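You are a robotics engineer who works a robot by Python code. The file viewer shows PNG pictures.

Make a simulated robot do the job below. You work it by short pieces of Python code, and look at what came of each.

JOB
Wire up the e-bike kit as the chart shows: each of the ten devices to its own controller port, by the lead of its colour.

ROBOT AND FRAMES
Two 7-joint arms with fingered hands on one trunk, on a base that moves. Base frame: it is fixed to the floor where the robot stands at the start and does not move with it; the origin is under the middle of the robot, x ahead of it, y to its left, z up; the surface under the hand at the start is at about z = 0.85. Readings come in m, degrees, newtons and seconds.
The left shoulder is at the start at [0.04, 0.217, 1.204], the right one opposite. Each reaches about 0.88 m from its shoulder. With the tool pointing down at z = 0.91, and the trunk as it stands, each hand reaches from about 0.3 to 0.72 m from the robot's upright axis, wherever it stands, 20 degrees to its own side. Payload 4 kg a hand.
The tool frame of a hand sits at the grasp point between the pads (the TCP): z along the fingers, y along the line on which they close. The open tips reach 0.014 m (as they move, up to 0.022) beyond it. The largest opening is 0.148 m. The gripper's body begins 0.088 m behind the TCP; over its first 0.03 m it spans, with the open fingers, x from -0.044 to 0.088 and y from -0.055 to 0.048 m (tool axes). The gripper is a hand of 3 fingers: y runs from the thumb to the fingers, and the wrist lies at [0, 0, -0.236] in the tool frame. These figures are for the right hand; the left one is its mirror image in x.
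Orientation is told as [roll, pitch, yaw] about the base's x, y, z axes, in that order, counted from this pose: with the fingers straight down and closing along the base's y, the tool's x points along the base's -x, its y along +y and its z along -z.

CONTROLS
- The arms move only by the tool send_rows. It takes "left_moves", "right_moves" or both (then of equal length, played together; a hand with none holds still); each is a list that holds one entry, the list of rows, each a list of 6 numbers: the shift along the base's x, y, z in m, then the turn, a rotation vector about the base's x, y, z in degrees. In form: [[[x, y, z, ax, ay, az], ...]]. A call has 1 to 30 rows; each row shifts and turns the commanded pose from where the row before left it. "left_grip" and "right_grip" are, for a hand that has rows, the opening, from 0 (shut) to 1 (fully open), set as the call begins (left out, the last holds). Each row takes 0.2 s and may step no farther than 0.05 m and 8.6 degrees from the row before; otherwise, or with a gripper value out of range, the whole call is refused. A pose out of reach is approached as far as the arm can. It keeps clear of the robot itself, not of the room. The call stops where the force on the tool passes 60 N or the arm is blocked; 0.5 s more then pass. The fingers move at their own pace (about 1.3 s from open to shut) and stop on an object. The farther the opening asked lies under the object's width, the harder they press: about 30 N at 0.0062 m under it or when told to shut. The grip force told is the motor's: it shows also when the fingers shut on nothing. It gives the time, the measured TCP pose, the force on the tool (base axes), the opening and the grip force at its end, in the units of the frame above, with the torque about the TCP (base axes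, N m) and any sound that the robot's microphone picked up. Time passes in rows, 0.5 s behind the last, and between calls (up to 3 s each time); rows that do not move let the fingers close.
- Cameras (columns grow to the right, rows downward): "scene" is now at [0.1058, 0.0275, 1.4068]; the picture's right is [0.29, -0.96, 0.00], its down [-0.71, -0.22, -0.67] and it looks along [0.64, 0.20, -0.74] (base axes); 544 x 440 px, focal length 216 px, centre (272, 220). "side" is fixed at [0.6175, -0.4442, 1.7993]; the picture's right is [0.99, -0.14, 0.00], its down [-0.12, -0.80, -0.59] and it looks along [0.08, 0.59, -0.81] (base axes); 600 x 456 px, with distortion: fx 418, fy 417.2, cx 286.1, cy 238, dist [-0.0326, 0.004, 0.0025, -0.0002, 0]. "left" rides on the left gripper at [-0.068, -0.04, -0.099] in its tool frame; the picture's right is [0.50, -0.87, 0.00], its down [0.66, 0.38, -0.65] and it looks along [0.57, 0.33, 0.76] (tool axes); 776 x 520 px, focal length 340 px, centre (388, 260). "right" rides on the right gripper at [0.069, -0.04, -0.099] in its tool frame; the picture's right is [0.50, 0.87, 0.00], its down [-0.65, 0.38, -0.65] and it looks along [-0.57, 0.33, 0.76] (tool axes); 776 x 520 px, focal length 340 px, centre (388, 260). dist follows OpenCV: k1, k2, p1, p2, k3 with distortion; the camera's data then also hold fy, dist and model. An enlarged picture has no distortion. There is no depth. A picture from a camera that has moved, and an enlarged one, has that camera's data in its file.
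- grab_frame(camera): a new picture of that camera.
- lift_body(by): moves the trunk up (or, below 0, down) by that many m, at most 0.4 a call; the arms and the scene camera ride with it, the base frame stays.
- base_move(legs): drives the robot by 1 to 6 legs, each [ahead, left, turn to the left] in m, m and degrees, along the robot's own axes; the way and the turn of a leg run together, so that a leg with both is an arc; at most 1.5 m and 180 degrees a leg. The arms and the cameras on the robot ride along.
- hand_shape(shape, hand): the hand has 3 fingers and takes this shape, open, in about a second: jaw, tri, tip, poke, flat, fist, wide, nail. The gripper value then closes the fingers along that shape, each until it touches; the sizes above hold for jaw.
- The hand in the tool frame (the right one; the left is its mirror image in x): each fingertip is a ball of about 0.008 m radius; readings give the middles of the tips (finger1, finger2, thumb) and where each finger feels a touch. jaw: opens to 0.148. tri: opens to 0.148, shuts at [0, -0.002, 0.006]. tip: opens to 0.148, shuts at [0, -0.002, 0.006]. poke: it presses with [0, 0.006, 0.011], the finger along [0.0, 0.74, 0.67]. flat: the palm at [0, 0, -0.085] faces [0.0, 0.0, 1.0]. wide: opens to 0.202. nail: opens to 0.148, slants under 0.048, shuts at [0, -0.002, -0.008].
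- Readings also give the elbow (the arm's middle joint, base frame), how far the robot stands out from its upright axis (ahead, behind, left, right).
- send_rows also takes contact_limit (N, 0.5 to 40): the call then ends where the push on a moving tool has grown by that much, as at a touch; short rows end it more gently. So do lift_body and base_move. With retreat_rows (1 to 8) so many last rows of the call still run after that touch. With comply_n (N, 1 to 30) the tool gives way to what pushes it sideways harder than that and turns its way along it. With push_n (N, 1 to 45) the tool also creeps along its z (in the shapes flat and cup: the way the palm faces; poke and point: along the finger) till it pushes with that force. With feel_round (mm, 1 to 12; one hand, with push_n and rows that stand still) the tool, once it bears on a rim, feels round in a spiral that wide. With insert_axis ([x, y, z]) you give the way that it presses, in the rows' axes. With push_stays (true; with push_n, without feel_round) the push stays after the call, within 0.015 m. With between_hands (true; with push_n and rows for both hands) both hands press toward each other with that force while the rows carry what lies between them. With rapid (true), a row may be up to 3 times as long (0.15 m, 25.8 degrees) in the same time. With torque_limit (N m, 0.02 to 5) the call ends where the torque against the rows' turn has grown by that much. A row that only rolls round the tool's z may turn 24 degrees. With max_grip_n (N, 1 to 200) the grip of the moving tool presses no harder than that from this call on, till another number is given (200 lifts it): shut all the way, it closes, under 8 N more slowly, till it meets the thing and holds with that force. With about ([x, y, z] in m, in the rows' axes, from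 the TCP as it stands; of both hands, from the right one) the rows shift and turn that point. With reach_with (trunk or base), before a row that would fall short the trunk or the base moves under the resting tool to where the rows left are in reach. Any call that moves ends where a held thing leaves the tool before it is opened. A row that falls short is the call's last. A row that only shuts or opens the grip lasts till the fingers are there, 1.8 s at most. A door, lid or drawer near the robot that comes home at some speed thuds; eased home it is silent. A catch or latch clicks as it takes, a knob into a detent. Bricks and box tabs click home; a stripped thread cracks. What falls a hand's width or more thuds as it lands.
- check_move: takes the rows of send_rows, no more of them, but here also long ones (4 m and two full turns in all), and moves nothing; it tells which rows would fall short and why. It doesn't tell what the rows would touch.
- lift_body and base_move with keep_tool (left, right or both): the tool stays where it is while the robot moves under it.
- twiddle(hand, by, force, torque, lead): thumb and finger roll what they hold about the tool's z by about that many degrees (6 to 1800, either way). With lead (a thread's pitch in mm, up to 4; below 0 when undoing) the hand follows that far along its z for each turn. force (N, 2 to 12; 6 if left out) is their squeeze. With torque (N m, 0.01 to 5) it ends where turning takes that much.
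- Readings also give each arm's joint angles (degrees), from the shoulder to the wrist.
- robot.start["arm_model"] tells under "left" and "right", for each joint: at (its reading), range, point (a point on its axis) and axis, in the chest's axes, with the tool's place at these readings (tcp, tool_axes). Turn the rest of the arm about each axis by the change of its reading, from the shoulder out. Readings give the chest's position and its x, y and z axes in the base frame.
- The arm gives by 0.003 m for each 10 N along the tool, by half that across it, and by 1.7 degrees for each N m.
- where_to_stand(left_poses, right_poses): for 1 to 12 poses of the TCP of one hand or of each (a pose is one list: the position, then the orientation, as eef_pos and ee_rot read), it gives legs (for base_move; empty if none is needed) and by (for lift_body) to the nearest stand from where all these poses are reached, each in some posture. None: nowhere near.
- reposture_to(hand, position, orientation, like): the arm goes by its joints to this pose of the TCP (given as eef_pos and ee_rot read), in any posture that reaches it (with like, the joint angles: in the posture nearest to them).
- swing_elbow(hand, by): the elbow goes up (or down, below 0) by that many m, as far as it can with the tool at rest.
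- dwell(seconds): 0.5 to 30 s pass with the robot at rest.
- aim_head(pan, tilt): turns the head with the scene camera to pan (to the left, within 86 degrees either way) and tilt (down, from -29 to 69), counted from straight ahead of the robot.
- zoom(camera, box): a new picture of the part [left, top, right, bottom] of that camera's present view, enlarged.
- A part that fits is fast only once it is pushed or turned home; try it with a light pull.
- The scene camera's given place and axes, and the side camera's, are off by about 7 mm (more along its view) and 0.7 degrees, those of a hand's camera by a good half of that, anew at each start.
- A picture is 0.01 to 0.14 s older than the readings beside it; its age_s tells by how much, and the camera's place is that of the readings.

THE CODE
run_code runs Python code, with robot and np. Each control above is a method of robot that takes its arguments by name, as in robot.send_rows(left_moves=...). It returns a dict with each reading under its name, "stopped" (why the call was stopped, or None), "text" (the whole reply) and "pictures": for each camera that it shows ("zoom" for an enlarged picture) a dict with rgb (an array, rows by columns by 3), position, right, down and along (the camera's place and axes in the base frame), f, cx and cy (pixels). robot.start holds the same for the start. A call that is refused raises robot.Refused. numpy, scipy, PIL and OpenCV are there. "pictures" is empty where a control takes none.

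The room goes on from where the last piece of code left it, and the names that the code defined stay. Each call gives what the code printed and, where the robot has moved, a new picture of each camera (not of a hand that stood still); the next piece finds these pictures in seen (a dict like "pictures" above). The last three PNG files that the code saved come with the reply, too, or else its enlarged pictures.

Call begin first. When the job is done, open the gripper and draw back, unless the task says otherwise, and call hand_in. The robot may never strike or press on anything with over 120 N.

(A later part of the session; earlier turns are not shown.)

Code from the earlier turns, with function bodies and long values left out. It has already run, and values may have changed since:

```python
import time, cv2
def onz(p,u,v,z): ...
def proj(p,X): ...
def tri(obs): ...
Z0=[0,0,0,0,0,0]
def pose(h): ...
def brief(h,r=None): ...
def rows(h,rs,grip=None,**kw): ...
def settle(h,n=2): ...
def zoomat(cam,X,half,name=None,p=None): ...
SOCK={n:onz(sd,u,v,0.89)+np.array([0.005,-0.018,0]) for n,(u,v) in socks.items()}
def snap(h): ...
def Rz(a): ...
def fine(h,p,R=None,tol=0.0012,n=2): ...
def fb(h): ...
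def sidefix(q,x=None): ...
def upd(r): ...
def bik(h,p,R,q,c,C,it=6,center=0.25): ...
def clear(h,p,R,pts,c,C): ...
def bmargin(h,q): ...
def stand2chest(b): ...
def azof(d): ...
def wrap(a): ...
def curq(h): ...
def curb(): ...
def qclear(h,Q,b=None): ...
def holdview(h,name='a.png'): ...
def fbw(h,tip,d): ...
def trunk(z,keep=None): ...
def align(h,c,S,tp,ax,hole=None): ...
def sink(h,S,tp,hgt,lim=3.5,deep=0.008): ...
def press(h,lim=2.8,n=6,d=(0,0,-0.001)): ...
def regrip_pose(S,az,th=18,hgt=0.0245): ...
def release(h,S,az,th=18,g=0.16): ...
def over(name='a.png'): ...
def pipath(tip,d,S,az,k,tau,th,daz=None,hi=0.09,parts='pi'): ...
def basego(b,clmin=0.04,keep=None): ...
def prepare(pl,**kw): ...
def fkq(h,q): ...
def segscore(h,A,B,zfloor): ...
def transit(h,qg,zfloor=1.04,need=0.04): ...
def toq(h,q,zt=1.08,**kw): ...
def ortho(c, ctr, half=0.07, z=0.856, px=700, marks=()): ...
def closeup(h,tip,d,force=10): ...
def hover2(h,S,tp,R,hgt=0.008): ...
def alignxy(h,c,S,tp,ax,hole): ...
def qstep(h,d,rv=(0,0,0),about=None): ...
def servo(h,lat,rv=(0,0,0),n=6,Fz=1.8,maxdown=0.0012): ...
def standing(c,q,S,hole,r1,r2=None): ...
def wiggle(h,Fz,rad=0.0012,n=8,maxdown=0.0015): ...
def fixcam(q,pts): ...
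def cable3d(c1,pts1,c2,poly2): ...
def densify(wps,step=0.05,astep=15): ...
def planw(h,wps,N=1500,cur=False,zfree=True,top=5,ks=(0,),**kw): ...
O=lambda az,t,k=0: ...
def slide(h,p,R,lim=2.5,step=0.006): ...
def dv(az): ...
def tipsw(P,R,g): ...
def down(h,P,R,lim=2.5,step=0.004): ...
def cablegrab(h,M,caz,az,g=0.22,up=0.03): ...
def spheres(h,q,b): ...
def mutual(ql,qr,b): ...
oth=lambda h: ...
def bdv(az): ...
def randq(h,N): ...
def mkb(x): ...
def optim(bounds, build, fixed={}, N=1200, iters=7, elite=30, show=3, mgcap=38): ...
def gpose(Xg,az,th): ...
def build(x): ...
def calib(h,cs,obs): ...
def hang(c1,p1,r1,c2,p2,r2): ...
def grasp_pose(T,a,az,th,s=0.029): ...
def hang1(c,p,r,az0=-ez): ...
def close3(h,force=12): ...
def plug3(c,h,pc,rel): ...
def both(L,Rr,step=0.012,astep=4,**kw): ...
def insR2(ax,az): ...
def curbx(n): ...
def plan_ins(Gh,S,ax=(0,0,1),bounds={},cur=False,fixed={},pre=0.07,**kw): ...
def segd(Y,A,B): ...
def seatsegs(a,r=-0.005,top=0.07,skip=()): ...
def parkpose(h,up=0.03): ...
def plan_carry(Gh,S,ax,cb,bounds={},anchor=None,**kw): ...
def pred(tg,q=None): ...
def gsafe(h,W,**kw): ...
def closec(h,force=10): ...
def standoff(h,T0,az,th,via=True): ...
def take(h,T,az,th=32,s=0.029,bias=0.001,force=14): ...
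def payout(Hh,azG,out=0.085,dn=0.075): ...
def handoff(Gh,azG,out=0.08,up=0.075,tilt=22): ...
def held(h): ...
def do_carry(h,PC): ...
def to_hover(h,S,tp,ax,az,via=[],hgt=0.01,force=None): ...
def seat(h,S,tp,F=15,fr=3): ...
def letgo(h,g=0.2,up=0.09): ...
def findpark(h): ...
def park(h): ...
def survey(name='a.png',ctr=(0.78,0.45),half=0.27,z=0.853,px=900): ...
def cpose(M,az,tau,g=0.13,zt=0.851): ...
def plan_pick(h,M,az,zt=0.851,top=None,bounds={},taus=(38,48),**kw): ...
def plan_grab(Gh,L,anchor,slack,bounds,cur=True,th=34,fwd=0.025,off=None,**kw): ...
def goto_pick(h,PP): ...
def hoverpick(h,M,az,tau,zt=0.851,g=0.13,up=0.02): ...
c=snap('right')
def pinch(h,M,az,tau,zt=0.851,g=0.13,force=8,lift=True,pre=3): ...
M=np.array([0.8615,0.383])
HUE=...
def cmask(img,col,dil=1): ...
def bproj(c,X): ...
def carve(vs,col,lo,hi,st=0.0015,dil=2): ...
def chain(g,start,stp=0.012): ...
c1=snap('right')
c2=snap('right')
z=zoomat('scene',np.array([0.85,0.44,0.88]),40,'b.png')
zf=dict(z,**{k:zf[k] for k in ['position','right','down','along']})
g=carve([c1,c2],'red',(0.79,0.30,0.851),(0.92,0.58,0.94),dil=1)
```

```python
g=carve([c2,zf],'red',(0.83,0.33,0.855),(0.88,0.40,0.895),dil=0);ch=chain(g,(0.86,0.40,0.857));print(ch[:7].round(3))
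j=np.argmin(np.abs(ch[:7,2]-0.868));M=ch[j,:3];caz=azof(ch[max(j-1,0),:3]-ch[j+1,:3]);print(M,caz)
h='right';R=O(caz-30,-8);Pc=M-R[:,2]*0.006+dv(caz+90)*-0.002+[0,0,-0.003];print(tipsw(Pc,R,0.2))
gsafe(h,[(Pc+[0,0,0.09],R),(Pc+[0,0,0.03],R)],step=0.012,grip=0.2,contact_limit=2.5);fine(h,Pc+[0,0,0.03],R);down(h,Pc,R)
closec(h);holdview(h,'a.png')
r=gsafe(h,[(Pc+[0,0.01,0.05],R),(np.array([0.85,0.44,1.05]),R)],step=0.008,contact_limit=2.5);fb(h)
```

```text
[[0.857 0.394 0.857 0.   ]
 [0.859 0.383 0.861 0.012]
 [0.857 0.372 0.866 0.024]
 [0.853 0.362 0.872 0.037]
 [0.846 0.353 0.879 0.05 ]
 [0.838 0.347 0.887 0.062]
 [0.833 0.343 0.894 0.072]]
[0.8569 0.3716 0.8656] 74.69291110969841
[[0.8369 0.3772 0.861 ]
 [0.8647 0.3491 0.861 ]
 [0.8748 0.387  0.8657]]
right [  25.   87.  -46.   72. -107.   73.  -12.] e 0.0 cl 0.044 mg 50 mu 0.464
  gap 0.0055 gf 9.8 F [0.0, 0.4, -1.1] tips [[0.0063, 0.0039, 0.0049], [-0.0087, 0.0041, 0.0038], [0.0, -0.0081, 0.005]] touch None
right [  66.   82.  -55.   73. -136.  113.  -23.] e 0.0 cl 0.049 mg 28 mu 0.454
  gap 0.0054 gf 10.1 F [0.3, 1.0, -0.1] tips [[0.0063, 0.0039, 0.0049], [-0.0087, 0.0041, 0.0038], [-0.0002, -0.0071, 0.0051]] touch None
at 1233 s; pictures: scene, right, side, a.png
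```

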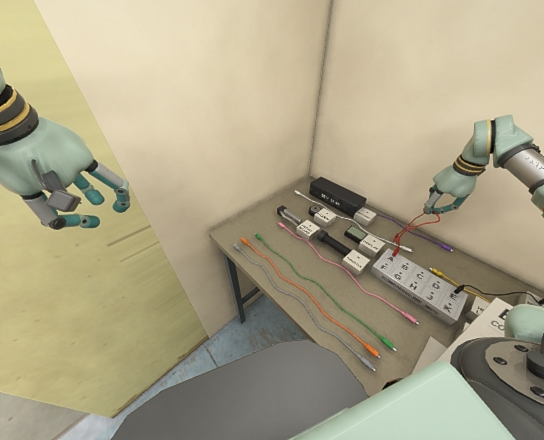

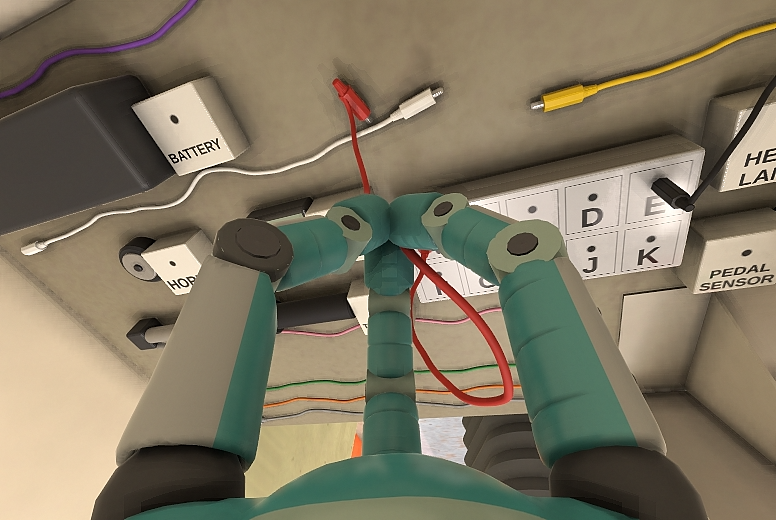

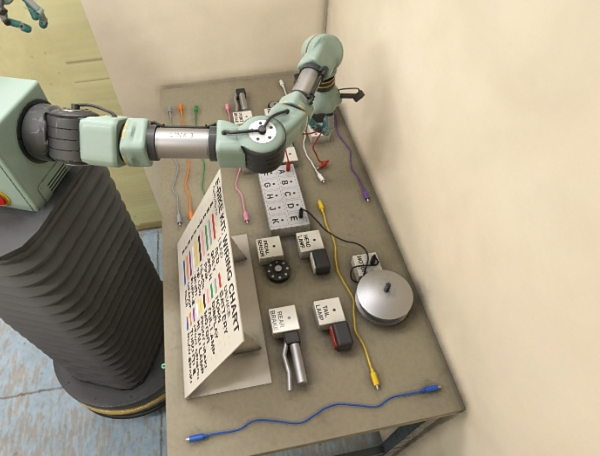

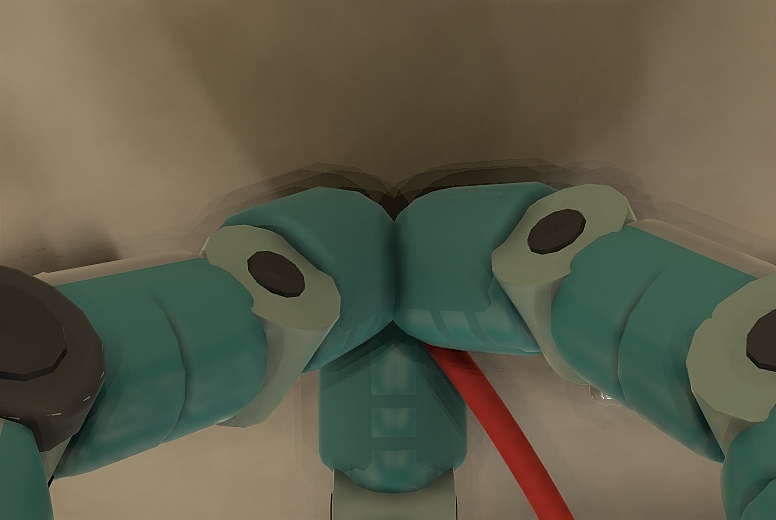

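```python
R=pose(h)[1];r=gsafe(h,[(np.array([0.84,0.43,1.10]),O(55,-20)),(np.array([0.82,0.41,1.15]),O(65,-30))],step=0.008,contact_limit=2);brief(h);upd(robot.dwell(seconds=1.5))
P,R=pose(h);z=zoomat('scene',P+[0,0,-0.13],55,'a.png');print(proj(z,P))
```

```text
right [ 49. 108. -46.  94. -97.  76. -26.] e 0.0 cl 0.07 mg 34 mu 0.461
right t 1238.3 pos [0.8194, 0.4099, 1.1486] rot [-30.0, 0.0, 155.1] F [-0.7, 0.1, 0.3] gap 0.0052 gf 9.5 stop None
[405.7137  40.8012]
at 1240 s; pictures: scene, right, side, a.png
```

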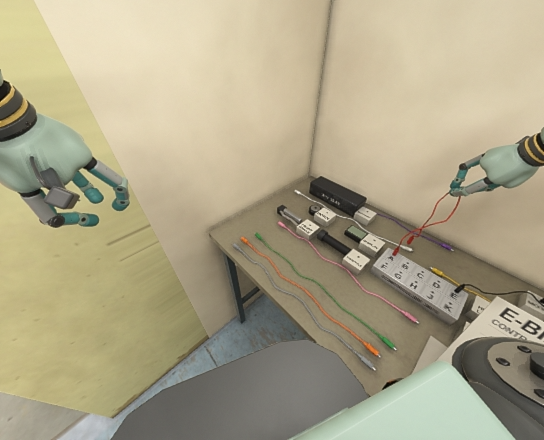

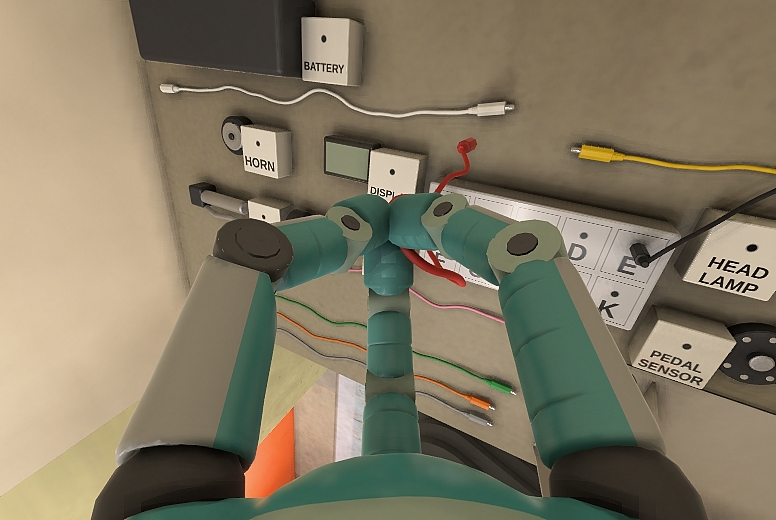

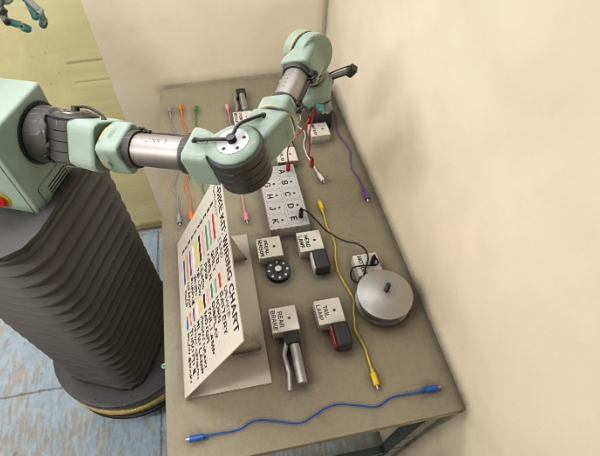

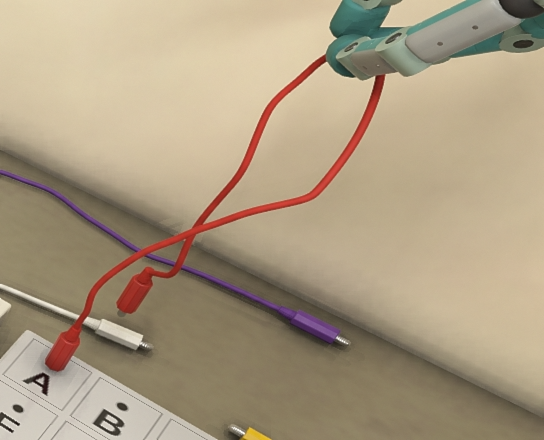

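```python
zf=fixcam(z,[('B',122,407),('F',19,408)]);c=snap(h);B,e=tri([(zf,148,272),(c,463,148)]);print(B,B-P,e)
off=B-P+[0,0,-0.019];AT=np.array(SOCK['A'])+[0,0,0.04];print(np.linalg.norm(P-AT))
GB=dict(gx=(0.55,0.85),gy=(0.33,0.6),gz=(0.915,1.0),haz=(50,120),ht=(-70,-25),gaz=(80,190),bh=(-10,45),by=(0.2,0.55),bz=(1.2,1.333),bx=(0,0.06))
PGs=[plan_grab('left',0,AT,0.25,GB,cur=False,off=off,iters=8) for i in range(2)]
```

```text
fixcam [-0.0026 -0.0022  0.0026 -0.0083 -0.0047 -0.0091] 0.8
[0.8257 0.4379 0.9428] [ 0.0061  0.028  -0.2057] [0.0016, 0.0016]
0.22985302311591047
score 47.3 mg 46 cl 0.062 mu 0.061 err 0.0000 b [0.057 0.426 3.288 1.256] {'bx': 0.02, 'by': 0.43, 'bh': 3.29, 'bz': 1.26, 'gx': 0.67, 'gy': 0.48, 'gz': 0.92, 'haz': 77.56, 'ht': -52.11, 'gaz': 127.78}
   left [ 63.  32. -65.  95.  90. -80.  23.] [ 60.  23. -65.  83.  84. -75.  17.]
   right [ 86.  32. -78.  85. -89.  60. -44.] [ 86.  32. -78.  85. -89.  60. -44.]
score 47.3 mg 45 cl 0.076 mu 0.061 err 0.0000 b [ 0.071  0.284 18.062  1.239] {'bx': 0.01, 'by': 0.28, 'bh': 18.06, 'bz': 1.24, 'gx': 0.63, 'gy': 0.51, 'gz': 0.92, 'haz': 76.35, 'ht': -31.43, 'gaz': 120.8}
   left [  77.   35.  -82.   83. -101.   71.  125.] [  73.   28.  -83.   76. -103.   66.  126.]
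   right [ 103.   22.  -93.   88. -102.   73.  -12.] [ 103.   22.  -93.   88. -102.   73.  -12.]
at 1240 s; pictures: none, as the robot has not moved
```

```python
GB.update(gx=(0.6,0.645),gy=(0.40,0.445),gz=(0.92,0.94),gaz=(120,170),bh=(5,40),by=(0.25,0.42))
PG=plan_grab('left',0,AT,0.252,GB,cur=False,off=off,iters=6);s0=PG['steps'][0]
def basego(b,clmin=0.04,keep=None):
    b0=curb();b1=np.r_[b[:3],b0[3]]
    if np.linalg.norm((b1-b0)[:2])<0.015 and abs(b1[2]-b0[2])<3: return
    best=None
    for order in ['tr','rt']:
        m=np.r_[b1[:2],b0[2:]] if order=='tr' else np.r_[b0[:2],b1[2:]]
        B=np.vstack([np.linspace(b0,m,14),np.linspace(m,b1,14)]);cl=1;mg=99
        for a in ['left','right']:
            if keep in (a,'both'):
                q=curq(a)[None];P,R=pose(a)
                for bb in B:
                    c_,C_=stand2chest(bb[None]);q,e,pts=bik(a,P[None],R[None],q,c_,C_,it=5);cl=min(cl,clear(a,P[None],R[None],pts,c_,C_)[0]+0.015,0.1-20*e[0]);mg=min(mg,bmargin(a,q)[0])
            else: cl=min(cl,qclear(a,np.tile(curq(a),(len(B),1)),B)[0].min())
        sc=min(cl,0.07)+min(mg,25)*0.001
        if best is None or sc>best[0]: best=(sc,order,cl,mg)
    print('base path',best[1],round(best[2],3),round(best[3]))
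    if best[2]<clmin: raise Exception('base path not clear')
    v=Rz(-(b0[2] if best[1]=='tr' else b1[2]))@np.r_[(b1-b0)[:2],0]
    T_=[[float(v[0]),float(v[1]),0.]] if np.linalg.norm(v)>0.008 else [];R_=[[0.,0.,float(b1[2]-b0[2])]] if abs(b1[2]-b0[2])>1 else []
    r=upd(robot.base_move(legs=T_+R_ if best[1]=='tr' else R_+T_,**({'keep_tool':keep} if keep else {})));print('base',curb(),r['stopped'])
    if r['stopped']: raise Exception(r['stopped'])
gsafe(h,[(np.array([0.76,0.385,1.165]),O(70,-35)),(np.array([0.69,0.39,1.16]),O(72,-38))],step=0.008,contact_limit=2)
trunk(1.30,h);basego(s0['b'],keep=h);trunk(s0['b'][3],h);gsafe(h,[s0[h]],step=0.008,contact_limit=2);brief(h)
upd(robot.aim_head(pan=-8,tilt=40));P,R=pose(h);z=zoomat('scene',P+[0,0,-0.13],60,'b.png')
```

```text
score 47.3 mg 46 cl 0.060 mu 0.060 err 0.0000 b [0.029 0.385 5.459 1.284] {'bx': 0.04, 'by': 0.39, 'bh': 5.46, 'bz': 1.28, 'gx': 0.63, 'gy': 0.45, 'gz': 0.92, 'haz': 74.47, 'ht': -34.66, 'gaz': 133.59}
   left [ 67.  31. -77.  98.  83. -71.  33.] [ 62.  23. -76.  85.  79. -66.  26.]
   right [ 97.  29. -92.  86. -95.  69. -33.] [ 97.  29. -92.  86. -95.  69. -33.]
right [ 68. 123. -60. 125. -94.  64. -14.] e 0.0 cl 0.118 mg 19 mu 0.482
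trunk [0.0831, 0.284, 1.3021] None
base path rt 0.086 18
base [0.0344 0.3812 5.9    1.3049] None
trunk [0.0372, 0.3837, 1.288] None
right [  89.   29.  -79.   88. -108.   79.  -33.] e 0.0 cl 0.097 mg 51 mu 0.165
right t 1265.1 pos [0.6263, 0.4172, 1.1441] rot [-34.8, 0.3, 164.5] F [1.0, -0.2, -1.0] gap 0.0052 gf 9.7 stop None
at 1266 s; pictures: scene, right, left, side, b.png
```

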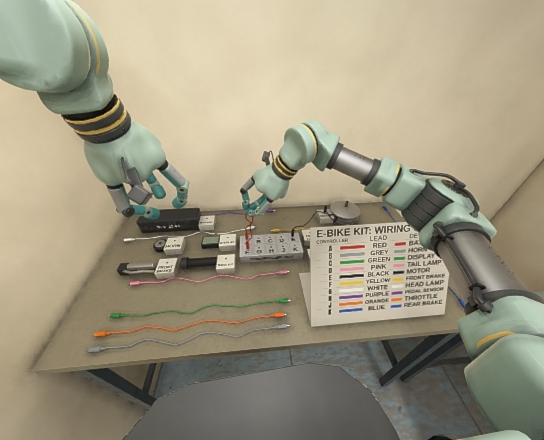

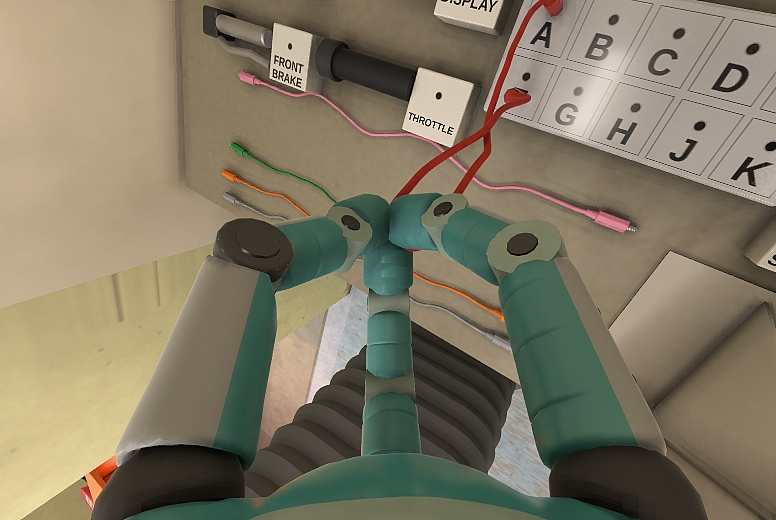

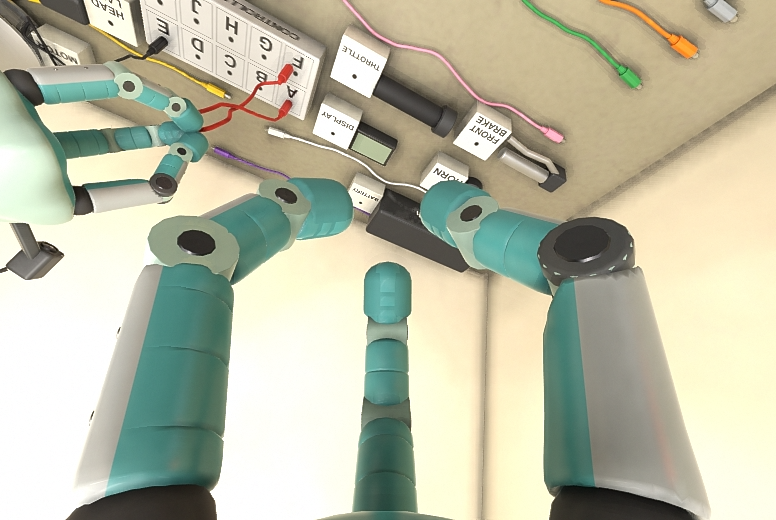

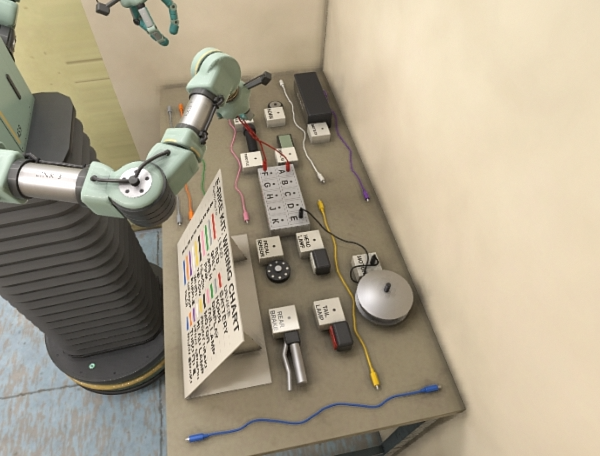

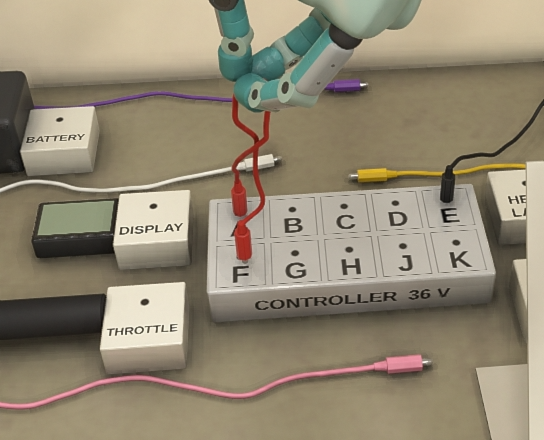

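```python
P,R=pose(h);gsafe(h,[(P+[0.04,0.0,0.012],R),(P+[0.035,0,0.028],R),(P+[0.0,0,0.018],R),(P+[0,0,0.004],R)],step=0.006,contact_limit=2);brief(h);upd(robot.dwell(seconds=2))
P,R=pose(h);z=zoomat('scene',P+[0,0,-0.13],60,'b.png')
```

```text
right [  92.   29.  -83.   89. -104.   75.  -31.] e 0.0 cl 0.099 mg 48 mu 0.16
STOP stopped in row 13 (right hand): the force on the tool changed by as much as was asked; the commanded pose now lies on the row's line, as far along as the tool got
right t 1269.7 pos [0.6561, 0.417, 1.169] rot [-34.9, 0.4, 164.5] F [1.5, 0.0, -1.7] gap 0.0051 gf 10.2 stop stopped in row 13 (right hand): the force on the tool changed by as much as was asked; the commanded pose now lies on the row's line, as far along as the tool got
at 1272 s; pictures: scene, right, side, b.png
```

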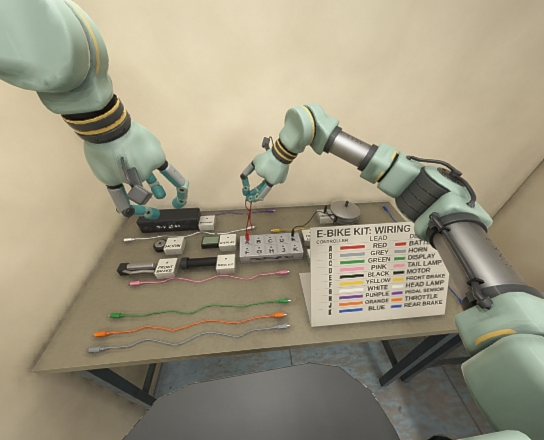

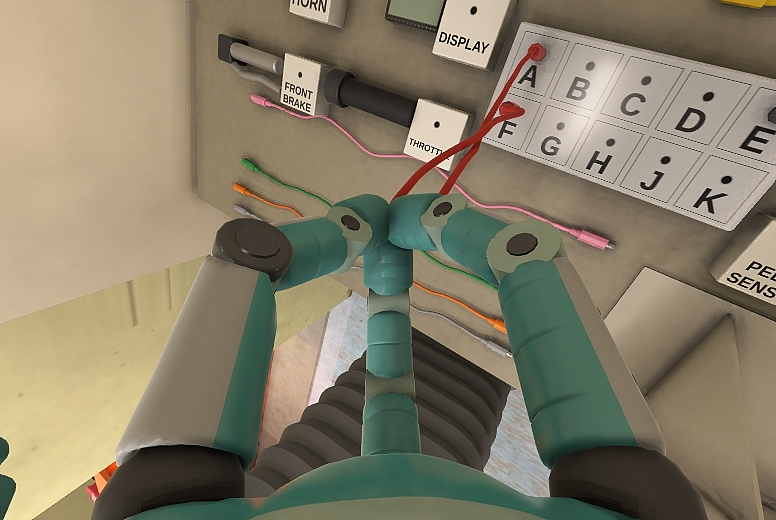

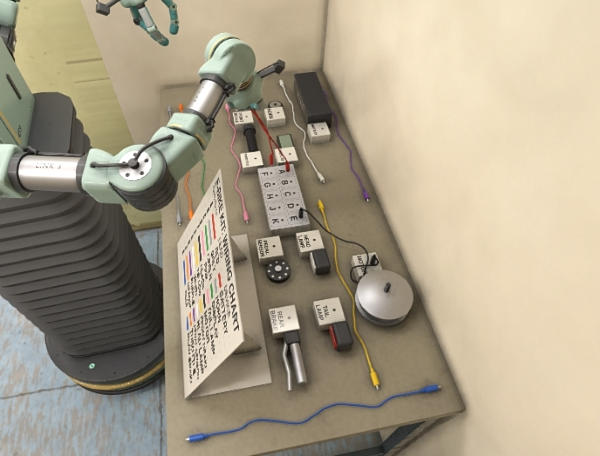

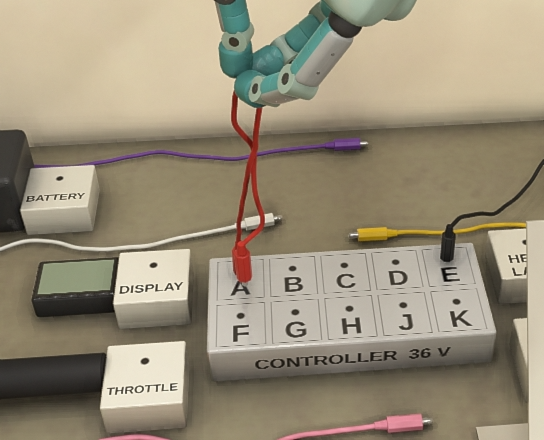

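```python
P,R=pose(h);R2_=R@Rz(-75)
gsafe(h,[(P+[0.005,0,-0.008],R),(P+[0.0,0,-0.012],R2_)],step=0.006,contact_limit=2);brief(h);upd(robot.dwell(seconds=2))
P,R=pose(h);z=zoomat('scene',P+[0,0,-0.13],60,'b.png');q=sidefix(zoomat('side',P+[0.03,0,-0.15],55,'a.png'))
```

```text
right [  95.   27.  -88.   79.  -97.   73. -113.] e 0.0 cl 0.116 mg 48 mu 0.162
right t 1276.6 pos [0.656, 0.4161, 1.1573] rot [-9.7, 33.5, -123.4] F [0.3, -0.8, -1.0] gap 0.0056 gf 10.0 stop None
at 1279 s; pictures: scene, right, side, b.png, a.png
```

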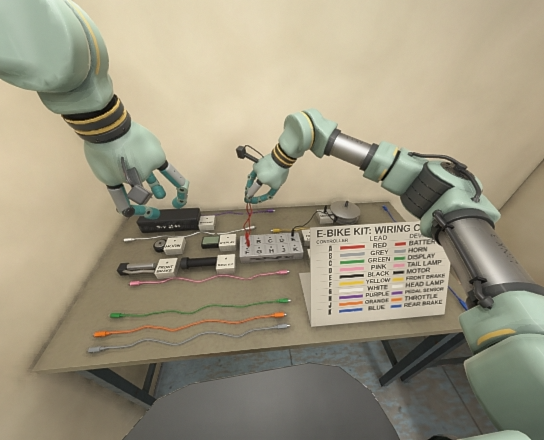

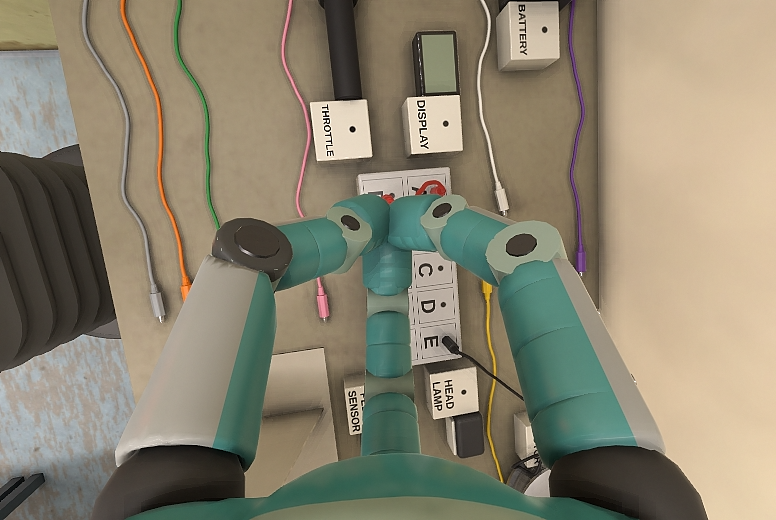

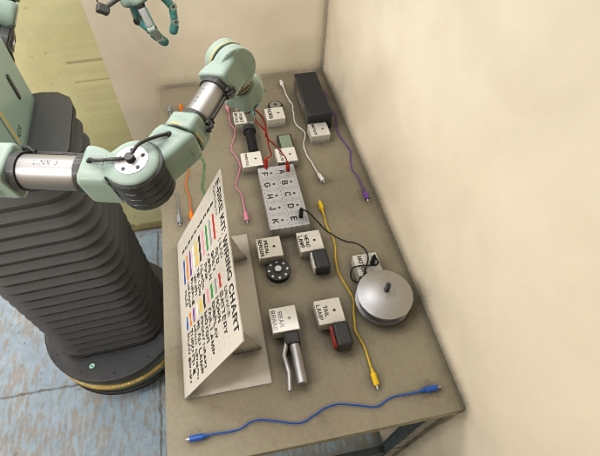

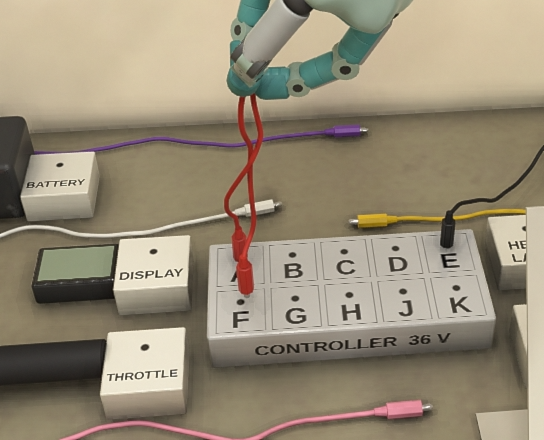

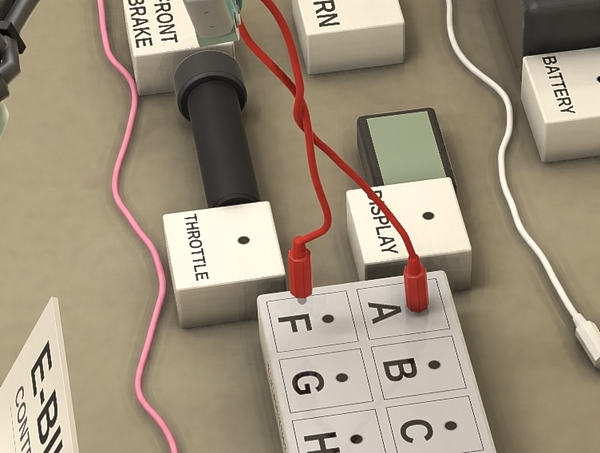

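```python
zf=fixcam(z,[('B',292,253),('F',240,301),('K',456,286),('throttle',145,347)]);B,e=tri([(zf,246,259),(q,300,241)]);print(B,e);T0=B-[0,0,0.048];az=148
c=standoff('left',T0,az,34)
```

```text
fixcam [-0.0051 -0.0016  0.0057  0.0026  0.004  -0.0144] 0.7
[0.6883 0.4375 0.9591] [0.002, 0.002]
left [ 73.  25. -82.  92.  77. -72.  52.] e 0.0 cl 0.114 mg 26 mu 0.048
at 1284 s; pictures: scene, left, side, a.png
```

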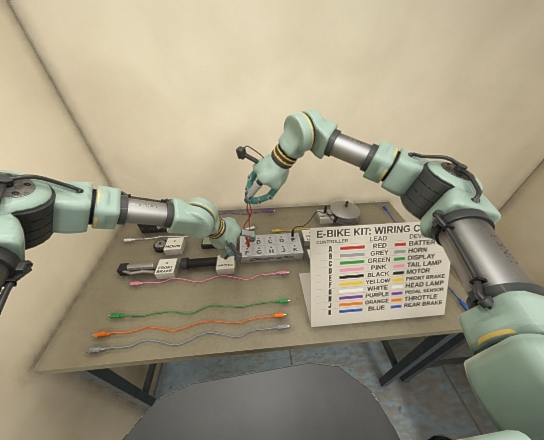

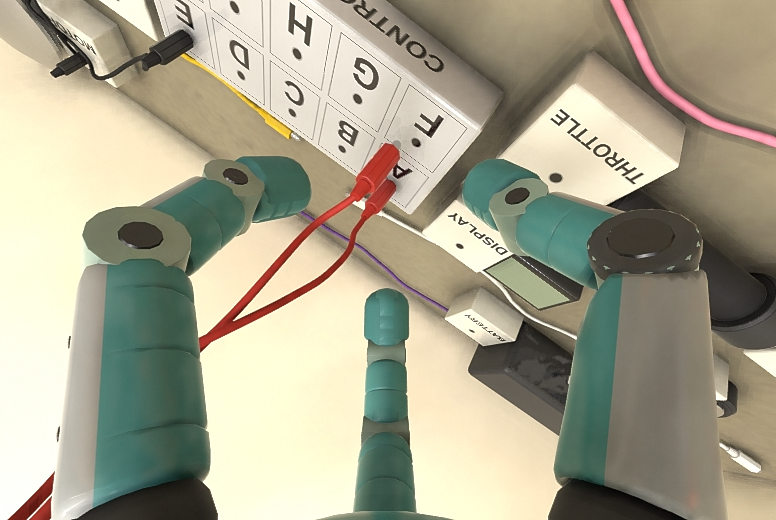

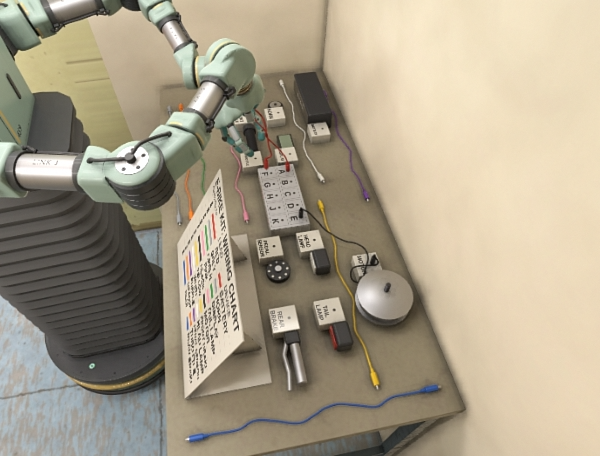

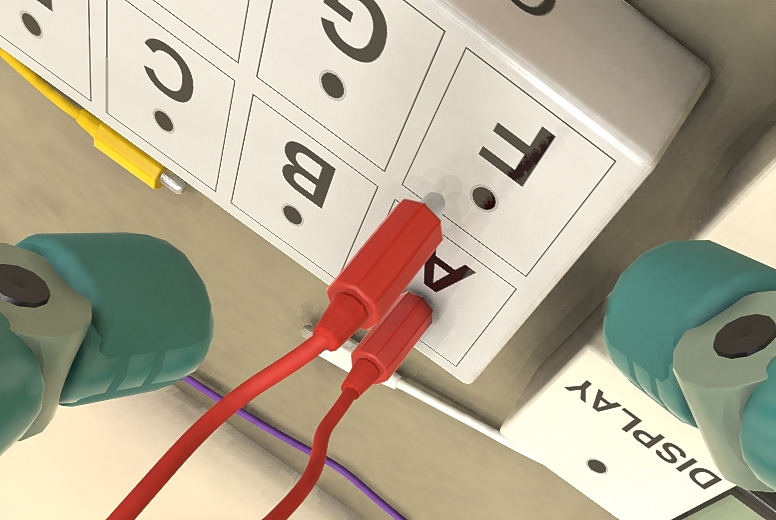

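```python
T,a=hang1(c,(434,202),(324,338));c=take('left',T,az,33)
```

```text
1view [0.6895 0.437  0.912 ] [ 0.0007  0.0079 -1.    ]
left [  79.   16. -100.   74.   80.  -53.   45.] e 0.0 cl 0.118 mg 38 mu 0.015
  gap 0.0159 gf 14.2 F [0.1, -0.1, -0.4] tips [[-0.0096, 0.0051, 0.0047], [0.0113, 0.006, 0.0041], [-0.0003, -0.012, 0.004]] touch [[-0.005, 0.0035, 0.0027], [0.0063, 0.0033, 0.0035], [0.001, -0.0067, 0.0043]]
at 1298 s; pictures: scene, left, side, a.png
```

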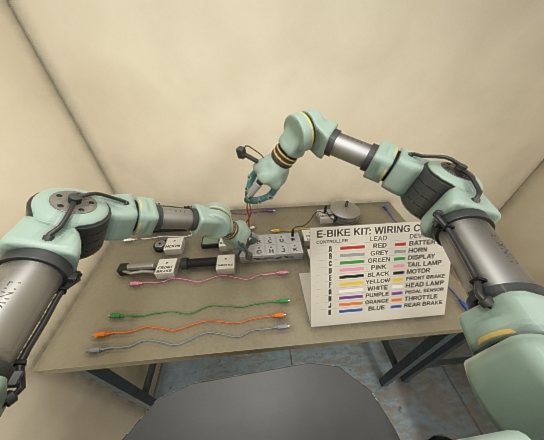

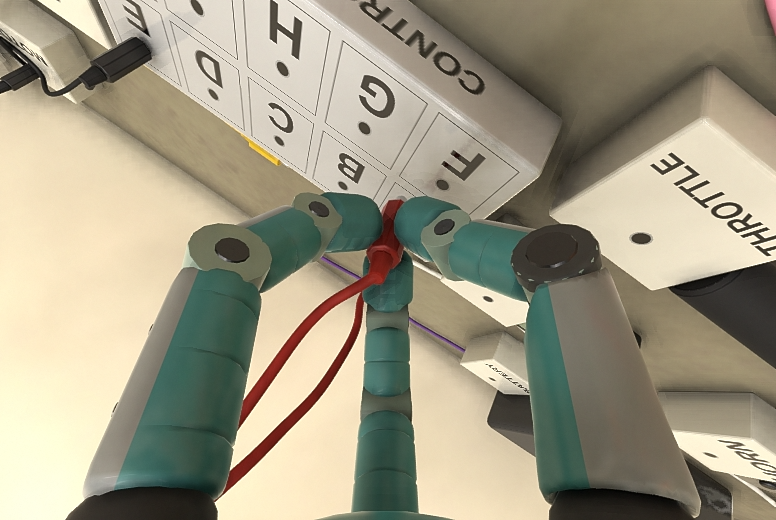

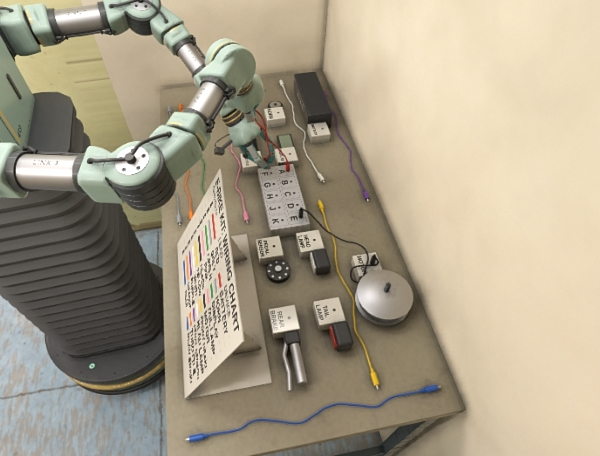

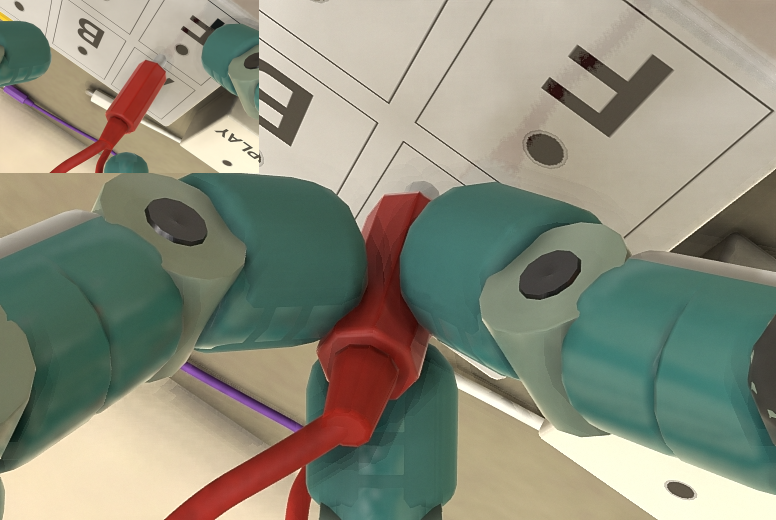

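```python
tp,ax=plug3(c,'left',(421,195),(347,428))
P,R=pose('right');Pl,Rl=pose('left')
gsafe('right',[(P+[0.03,-0.05,-0.035],R),(P+[0.05,-0.07,-0.07],R)],step=0.008,contact_limit=2)
gsafe('left',[(Pl+[-0.03,0.05,0.07],O(az,25))],step=0.008,contact_limit=2)
for g in [0.15,0.4]: rows('right',[Z0]*3,grip=g)
P,R=pose('right');gsafe('right',[(P+[0.0,-0.04,0.10],R),(P+[-0.05,-0.12,0.22],R)],step=0.012,contact_limit=2);park('right');fb('left')
S=np.array(SOCK['battery']);PC=plan_carry('left',S,ax,((0.62,0.85),(0.45,0.65),(1.05,1.16)),dict(bh=(-88,0),by=(0.3,0.66)),iters=9)
```

```text
tp [ 0.0005 -0.0062  0.0333] ax [ 0.0171 -0.231   0.9728] theta 13.4 grip from tip 0.0304 [-0.  -1.1  1.1  0.3]
right [  87.   30.  -85.   67.  -95.   74. -131.] e 0.0 cl 0.08 mg 41 mu 0.036
left [  89.   23. -100.   83.   97.  -66.   45.] e 0.0 cl 0.154 mg 38 mu 0.082
right [ 111.   42.  -88.   70.  -91.  100. -143.] e 0.0 cl 0.098 mg 29 mu 0.104
transit score 0.059 [[148.0, 30.0, -125.0, 113.0, -38.0, 76.0, -60.0]]
  gap 0.0151 gf 14.0 F [0.2, 1.3, -0.6] tips [[-0.0096, 0.0051, 0.0047], [0.0113, 0.006, 0.0041], [-0.0003, -0.012, 0.004]] touch [[-0.0046, 0.0041, 0.0027], [0.006, 0.0043, 0.0037], [-0.0001, -0.0068, 0.0056]]
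score 45.0 mg 37 cl 0.055 mu 1.000 err 0.0000 b [  0.066   0.395 -45.355   1.166] {'bx': 0.01, 'by': 0.39, 'bh': -45.35, 'bz': 1.17, 'cx': 0.78, 'cy': 0.6, 'cz': 1.1, 'ct': 34.55, 'd1': 5.61, 'd2': 32.5}
   left [  95.   26. -106.   75.  101.  -51.   31.] [ 65.  77. -62.  50. 106. -92.  51.]
az0 147.7 az 185.8132830402287
at 1325 s; pictures: scene, right, left, side
```

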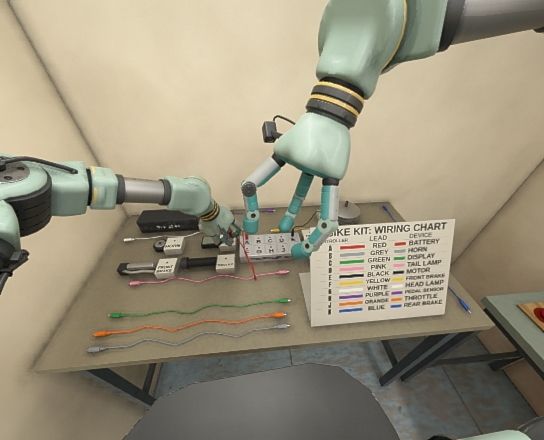

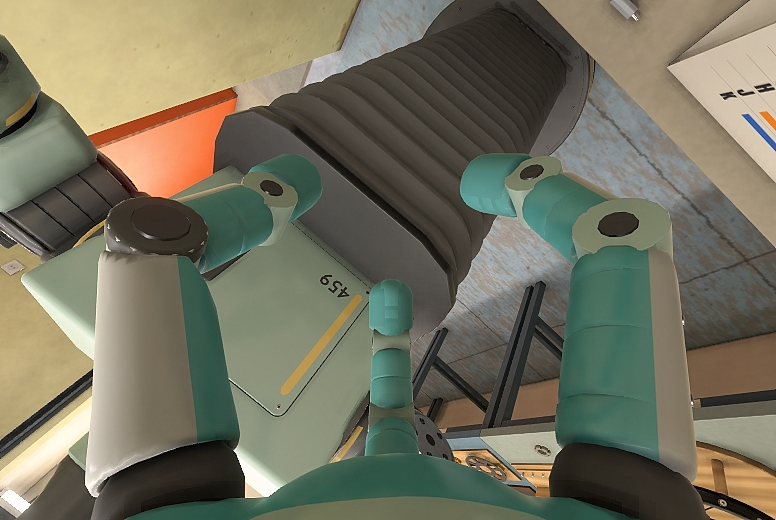

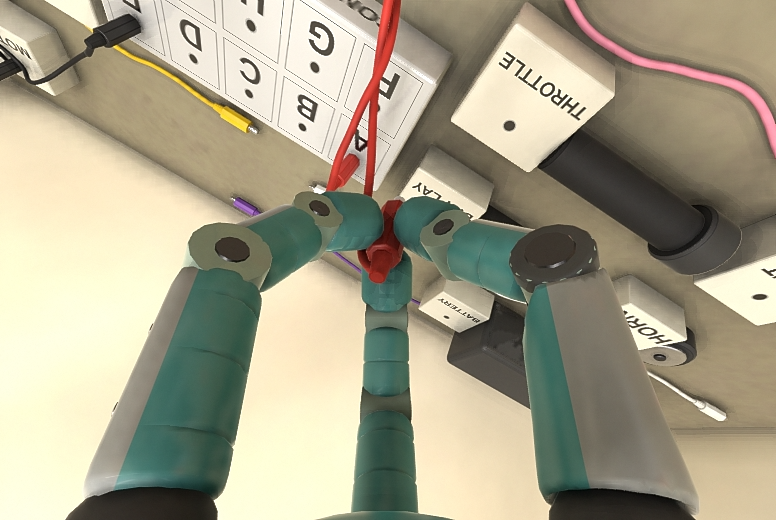

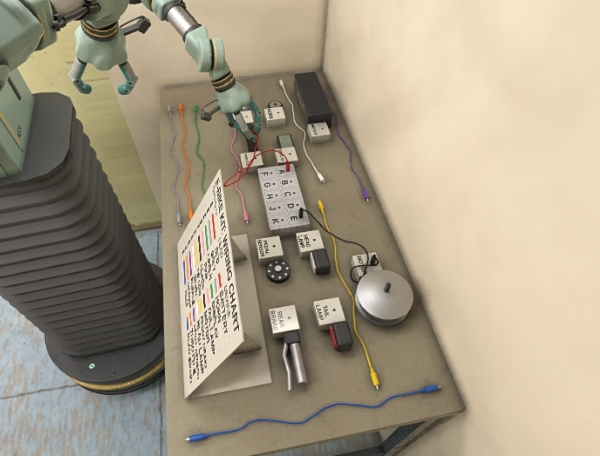

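```python
do_carry('left',PC);c=to_hover('left',S,tp,ax,PC['az'],[(np.array([0.86,0.50,1.2]),O(165,32)),(np.array([0.92,0.52,1.08]),O(175,25))],force=22)
```

```text
left [ 87.  21. -79.  49. 104. -72.  15.] e 0.0 cl 0.169 mg 37 mu 0.193
base path tr 0.1 36
base [  0.0656   0.3971 -45.9      1.2881] None
trunk [0.067, 0.3946, 1.1653] None
[ 131.1  101.6  -94.5  101.7  116.5 -114.9   53.3] [ 88. 105. -64. 102. 115. -96.  45.] [0.1565]
left [ 76.  79. -73.  52. 109. -95.  53.] e 0.0 cl 0.077 mg 39 mu 0.367
left t 1368.7 pos [0.8968, 0.6321, 0.9305] rot [13.2, -1.0, -83.9] F [-0.4, -0.8, -0.2] gap 0.0144 gf 21.9 stop None
  gap 0.0144 gf 21.9 F [-0.4, -0.8, -0.2] tips [[-0.0093, 0.0034, 0.0046], [0.0104, 0.0058, 0.0041], [-0.0001, -0.0103, 0.0036]] touch [[-0.0053, 0.002, 0.0037], [0.0063, 0.0036, 0.0036], [0.0002, -0.0059, 0.0049]]
hole [411.9588 192.3316] pin [394.1269 250.2919] rel [320.9643 480.655 ]
at 1369 s; pictures: scene, right, left, side, a.png
```

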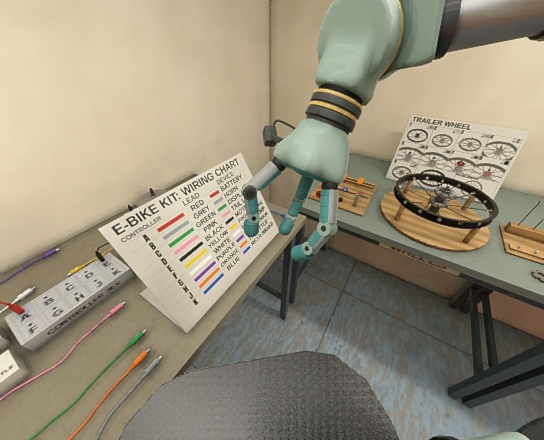

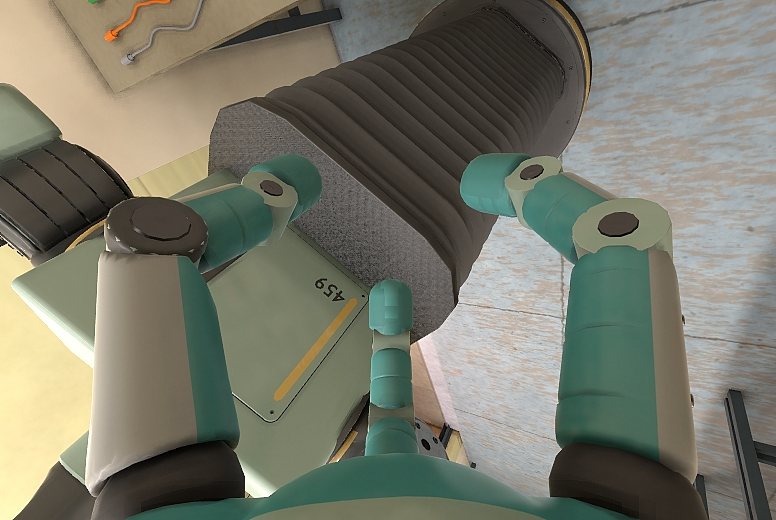

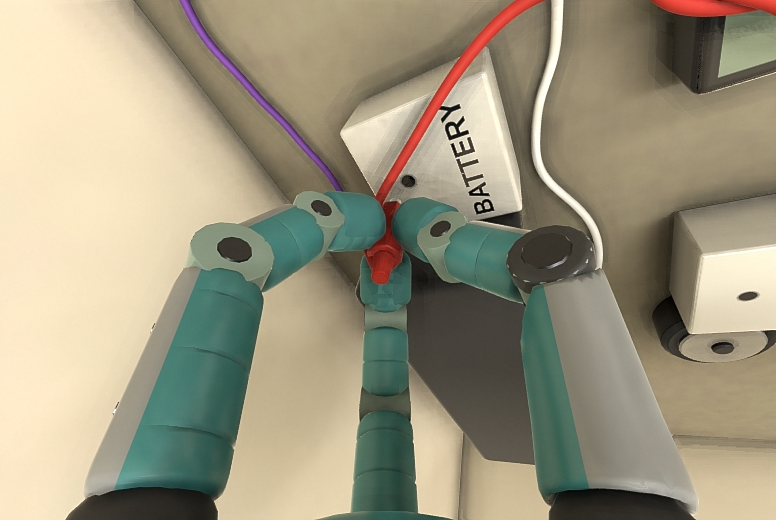

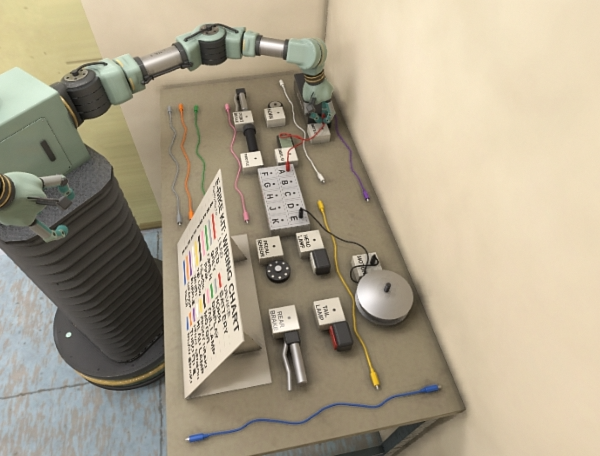

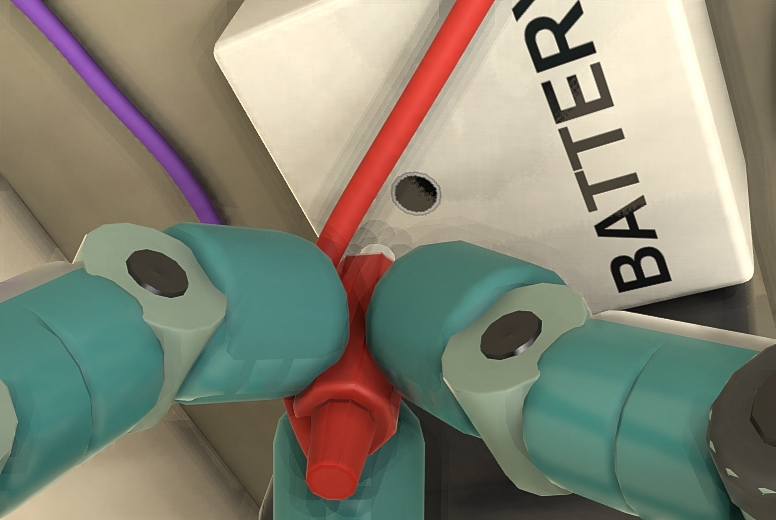

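```python
h='left';tp,ax=plug3(c,h,(376,260),(333,480));print('edge',onz(c,600,312,S[2]),onz(c,750,281,S[2]),onz(c,416,193,S[2]))
P,R=pose(h);c=to_hover(h,S,tp,ax,268,[(P+[0,-0.01,0.04],R)])
```

```text
tp [ 0.0006 -0.0028  0.0332] ax [ 0.0276 -0.1199  0.9924] theta 7.1 grip from tip 0.0293 [ 0.  -0.9  1.1  0.2]
edge [0.8781 0.6627 0.885 ] [0.8547 0.6622 0.885 ] [0.8993 0.6328 0.885 ]
left [  85.   58.  -65.   11.   97. -108.  121.] e 0.0037 cl 0.016 mg -2 mu 0.335
Traceback (most recent call last):
  File "code185", line 2, in <module>
    P,R=pose(h);c=to_hover(h,S,tp,ax,268,[(P+[0,-0.01,0.04],R)])
                  ~~~~~~~~^^^^^^^^^^^^^^^^^^^^^^^^^^^^^^^^^^^^^^
  File "code160", line 9, in to_hover
    r=gsafe(h,list(via)+[(Pi+[0,0,0.06],Ri),(Pi,Ri)],step=0.01,contact_limit=2.5)
  File "code144", line 12, in gsafe
    return safe(h,W,**kw)
  File "code33", line 23, in safe
    if not t.startswith('every'): raise Exception(t)
                                  ^^^^^^^^^^^^^^^^^^
Exception: left hand would fall short: row 7, 8 (row 7: the arm is stretched; short by 0.003 m and 7.0 degrees; no clear posture reaches the last pose from here; it does with the base 0.1 m ahead and 0.0 to the left; it does with the tool turned by [-1.0, -15.0, -2.0] degrees about the base axes; with reach_with the robot looks for a place from which the rows are in reach)
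left fingertips at the last pose, as now bent (base frame): [[0.911, 0.635, 0.925], [0.891, 0.638, 0.925], [0.9, 0.621, 0.923]]
at 1369 s; pictures: scene, side
```

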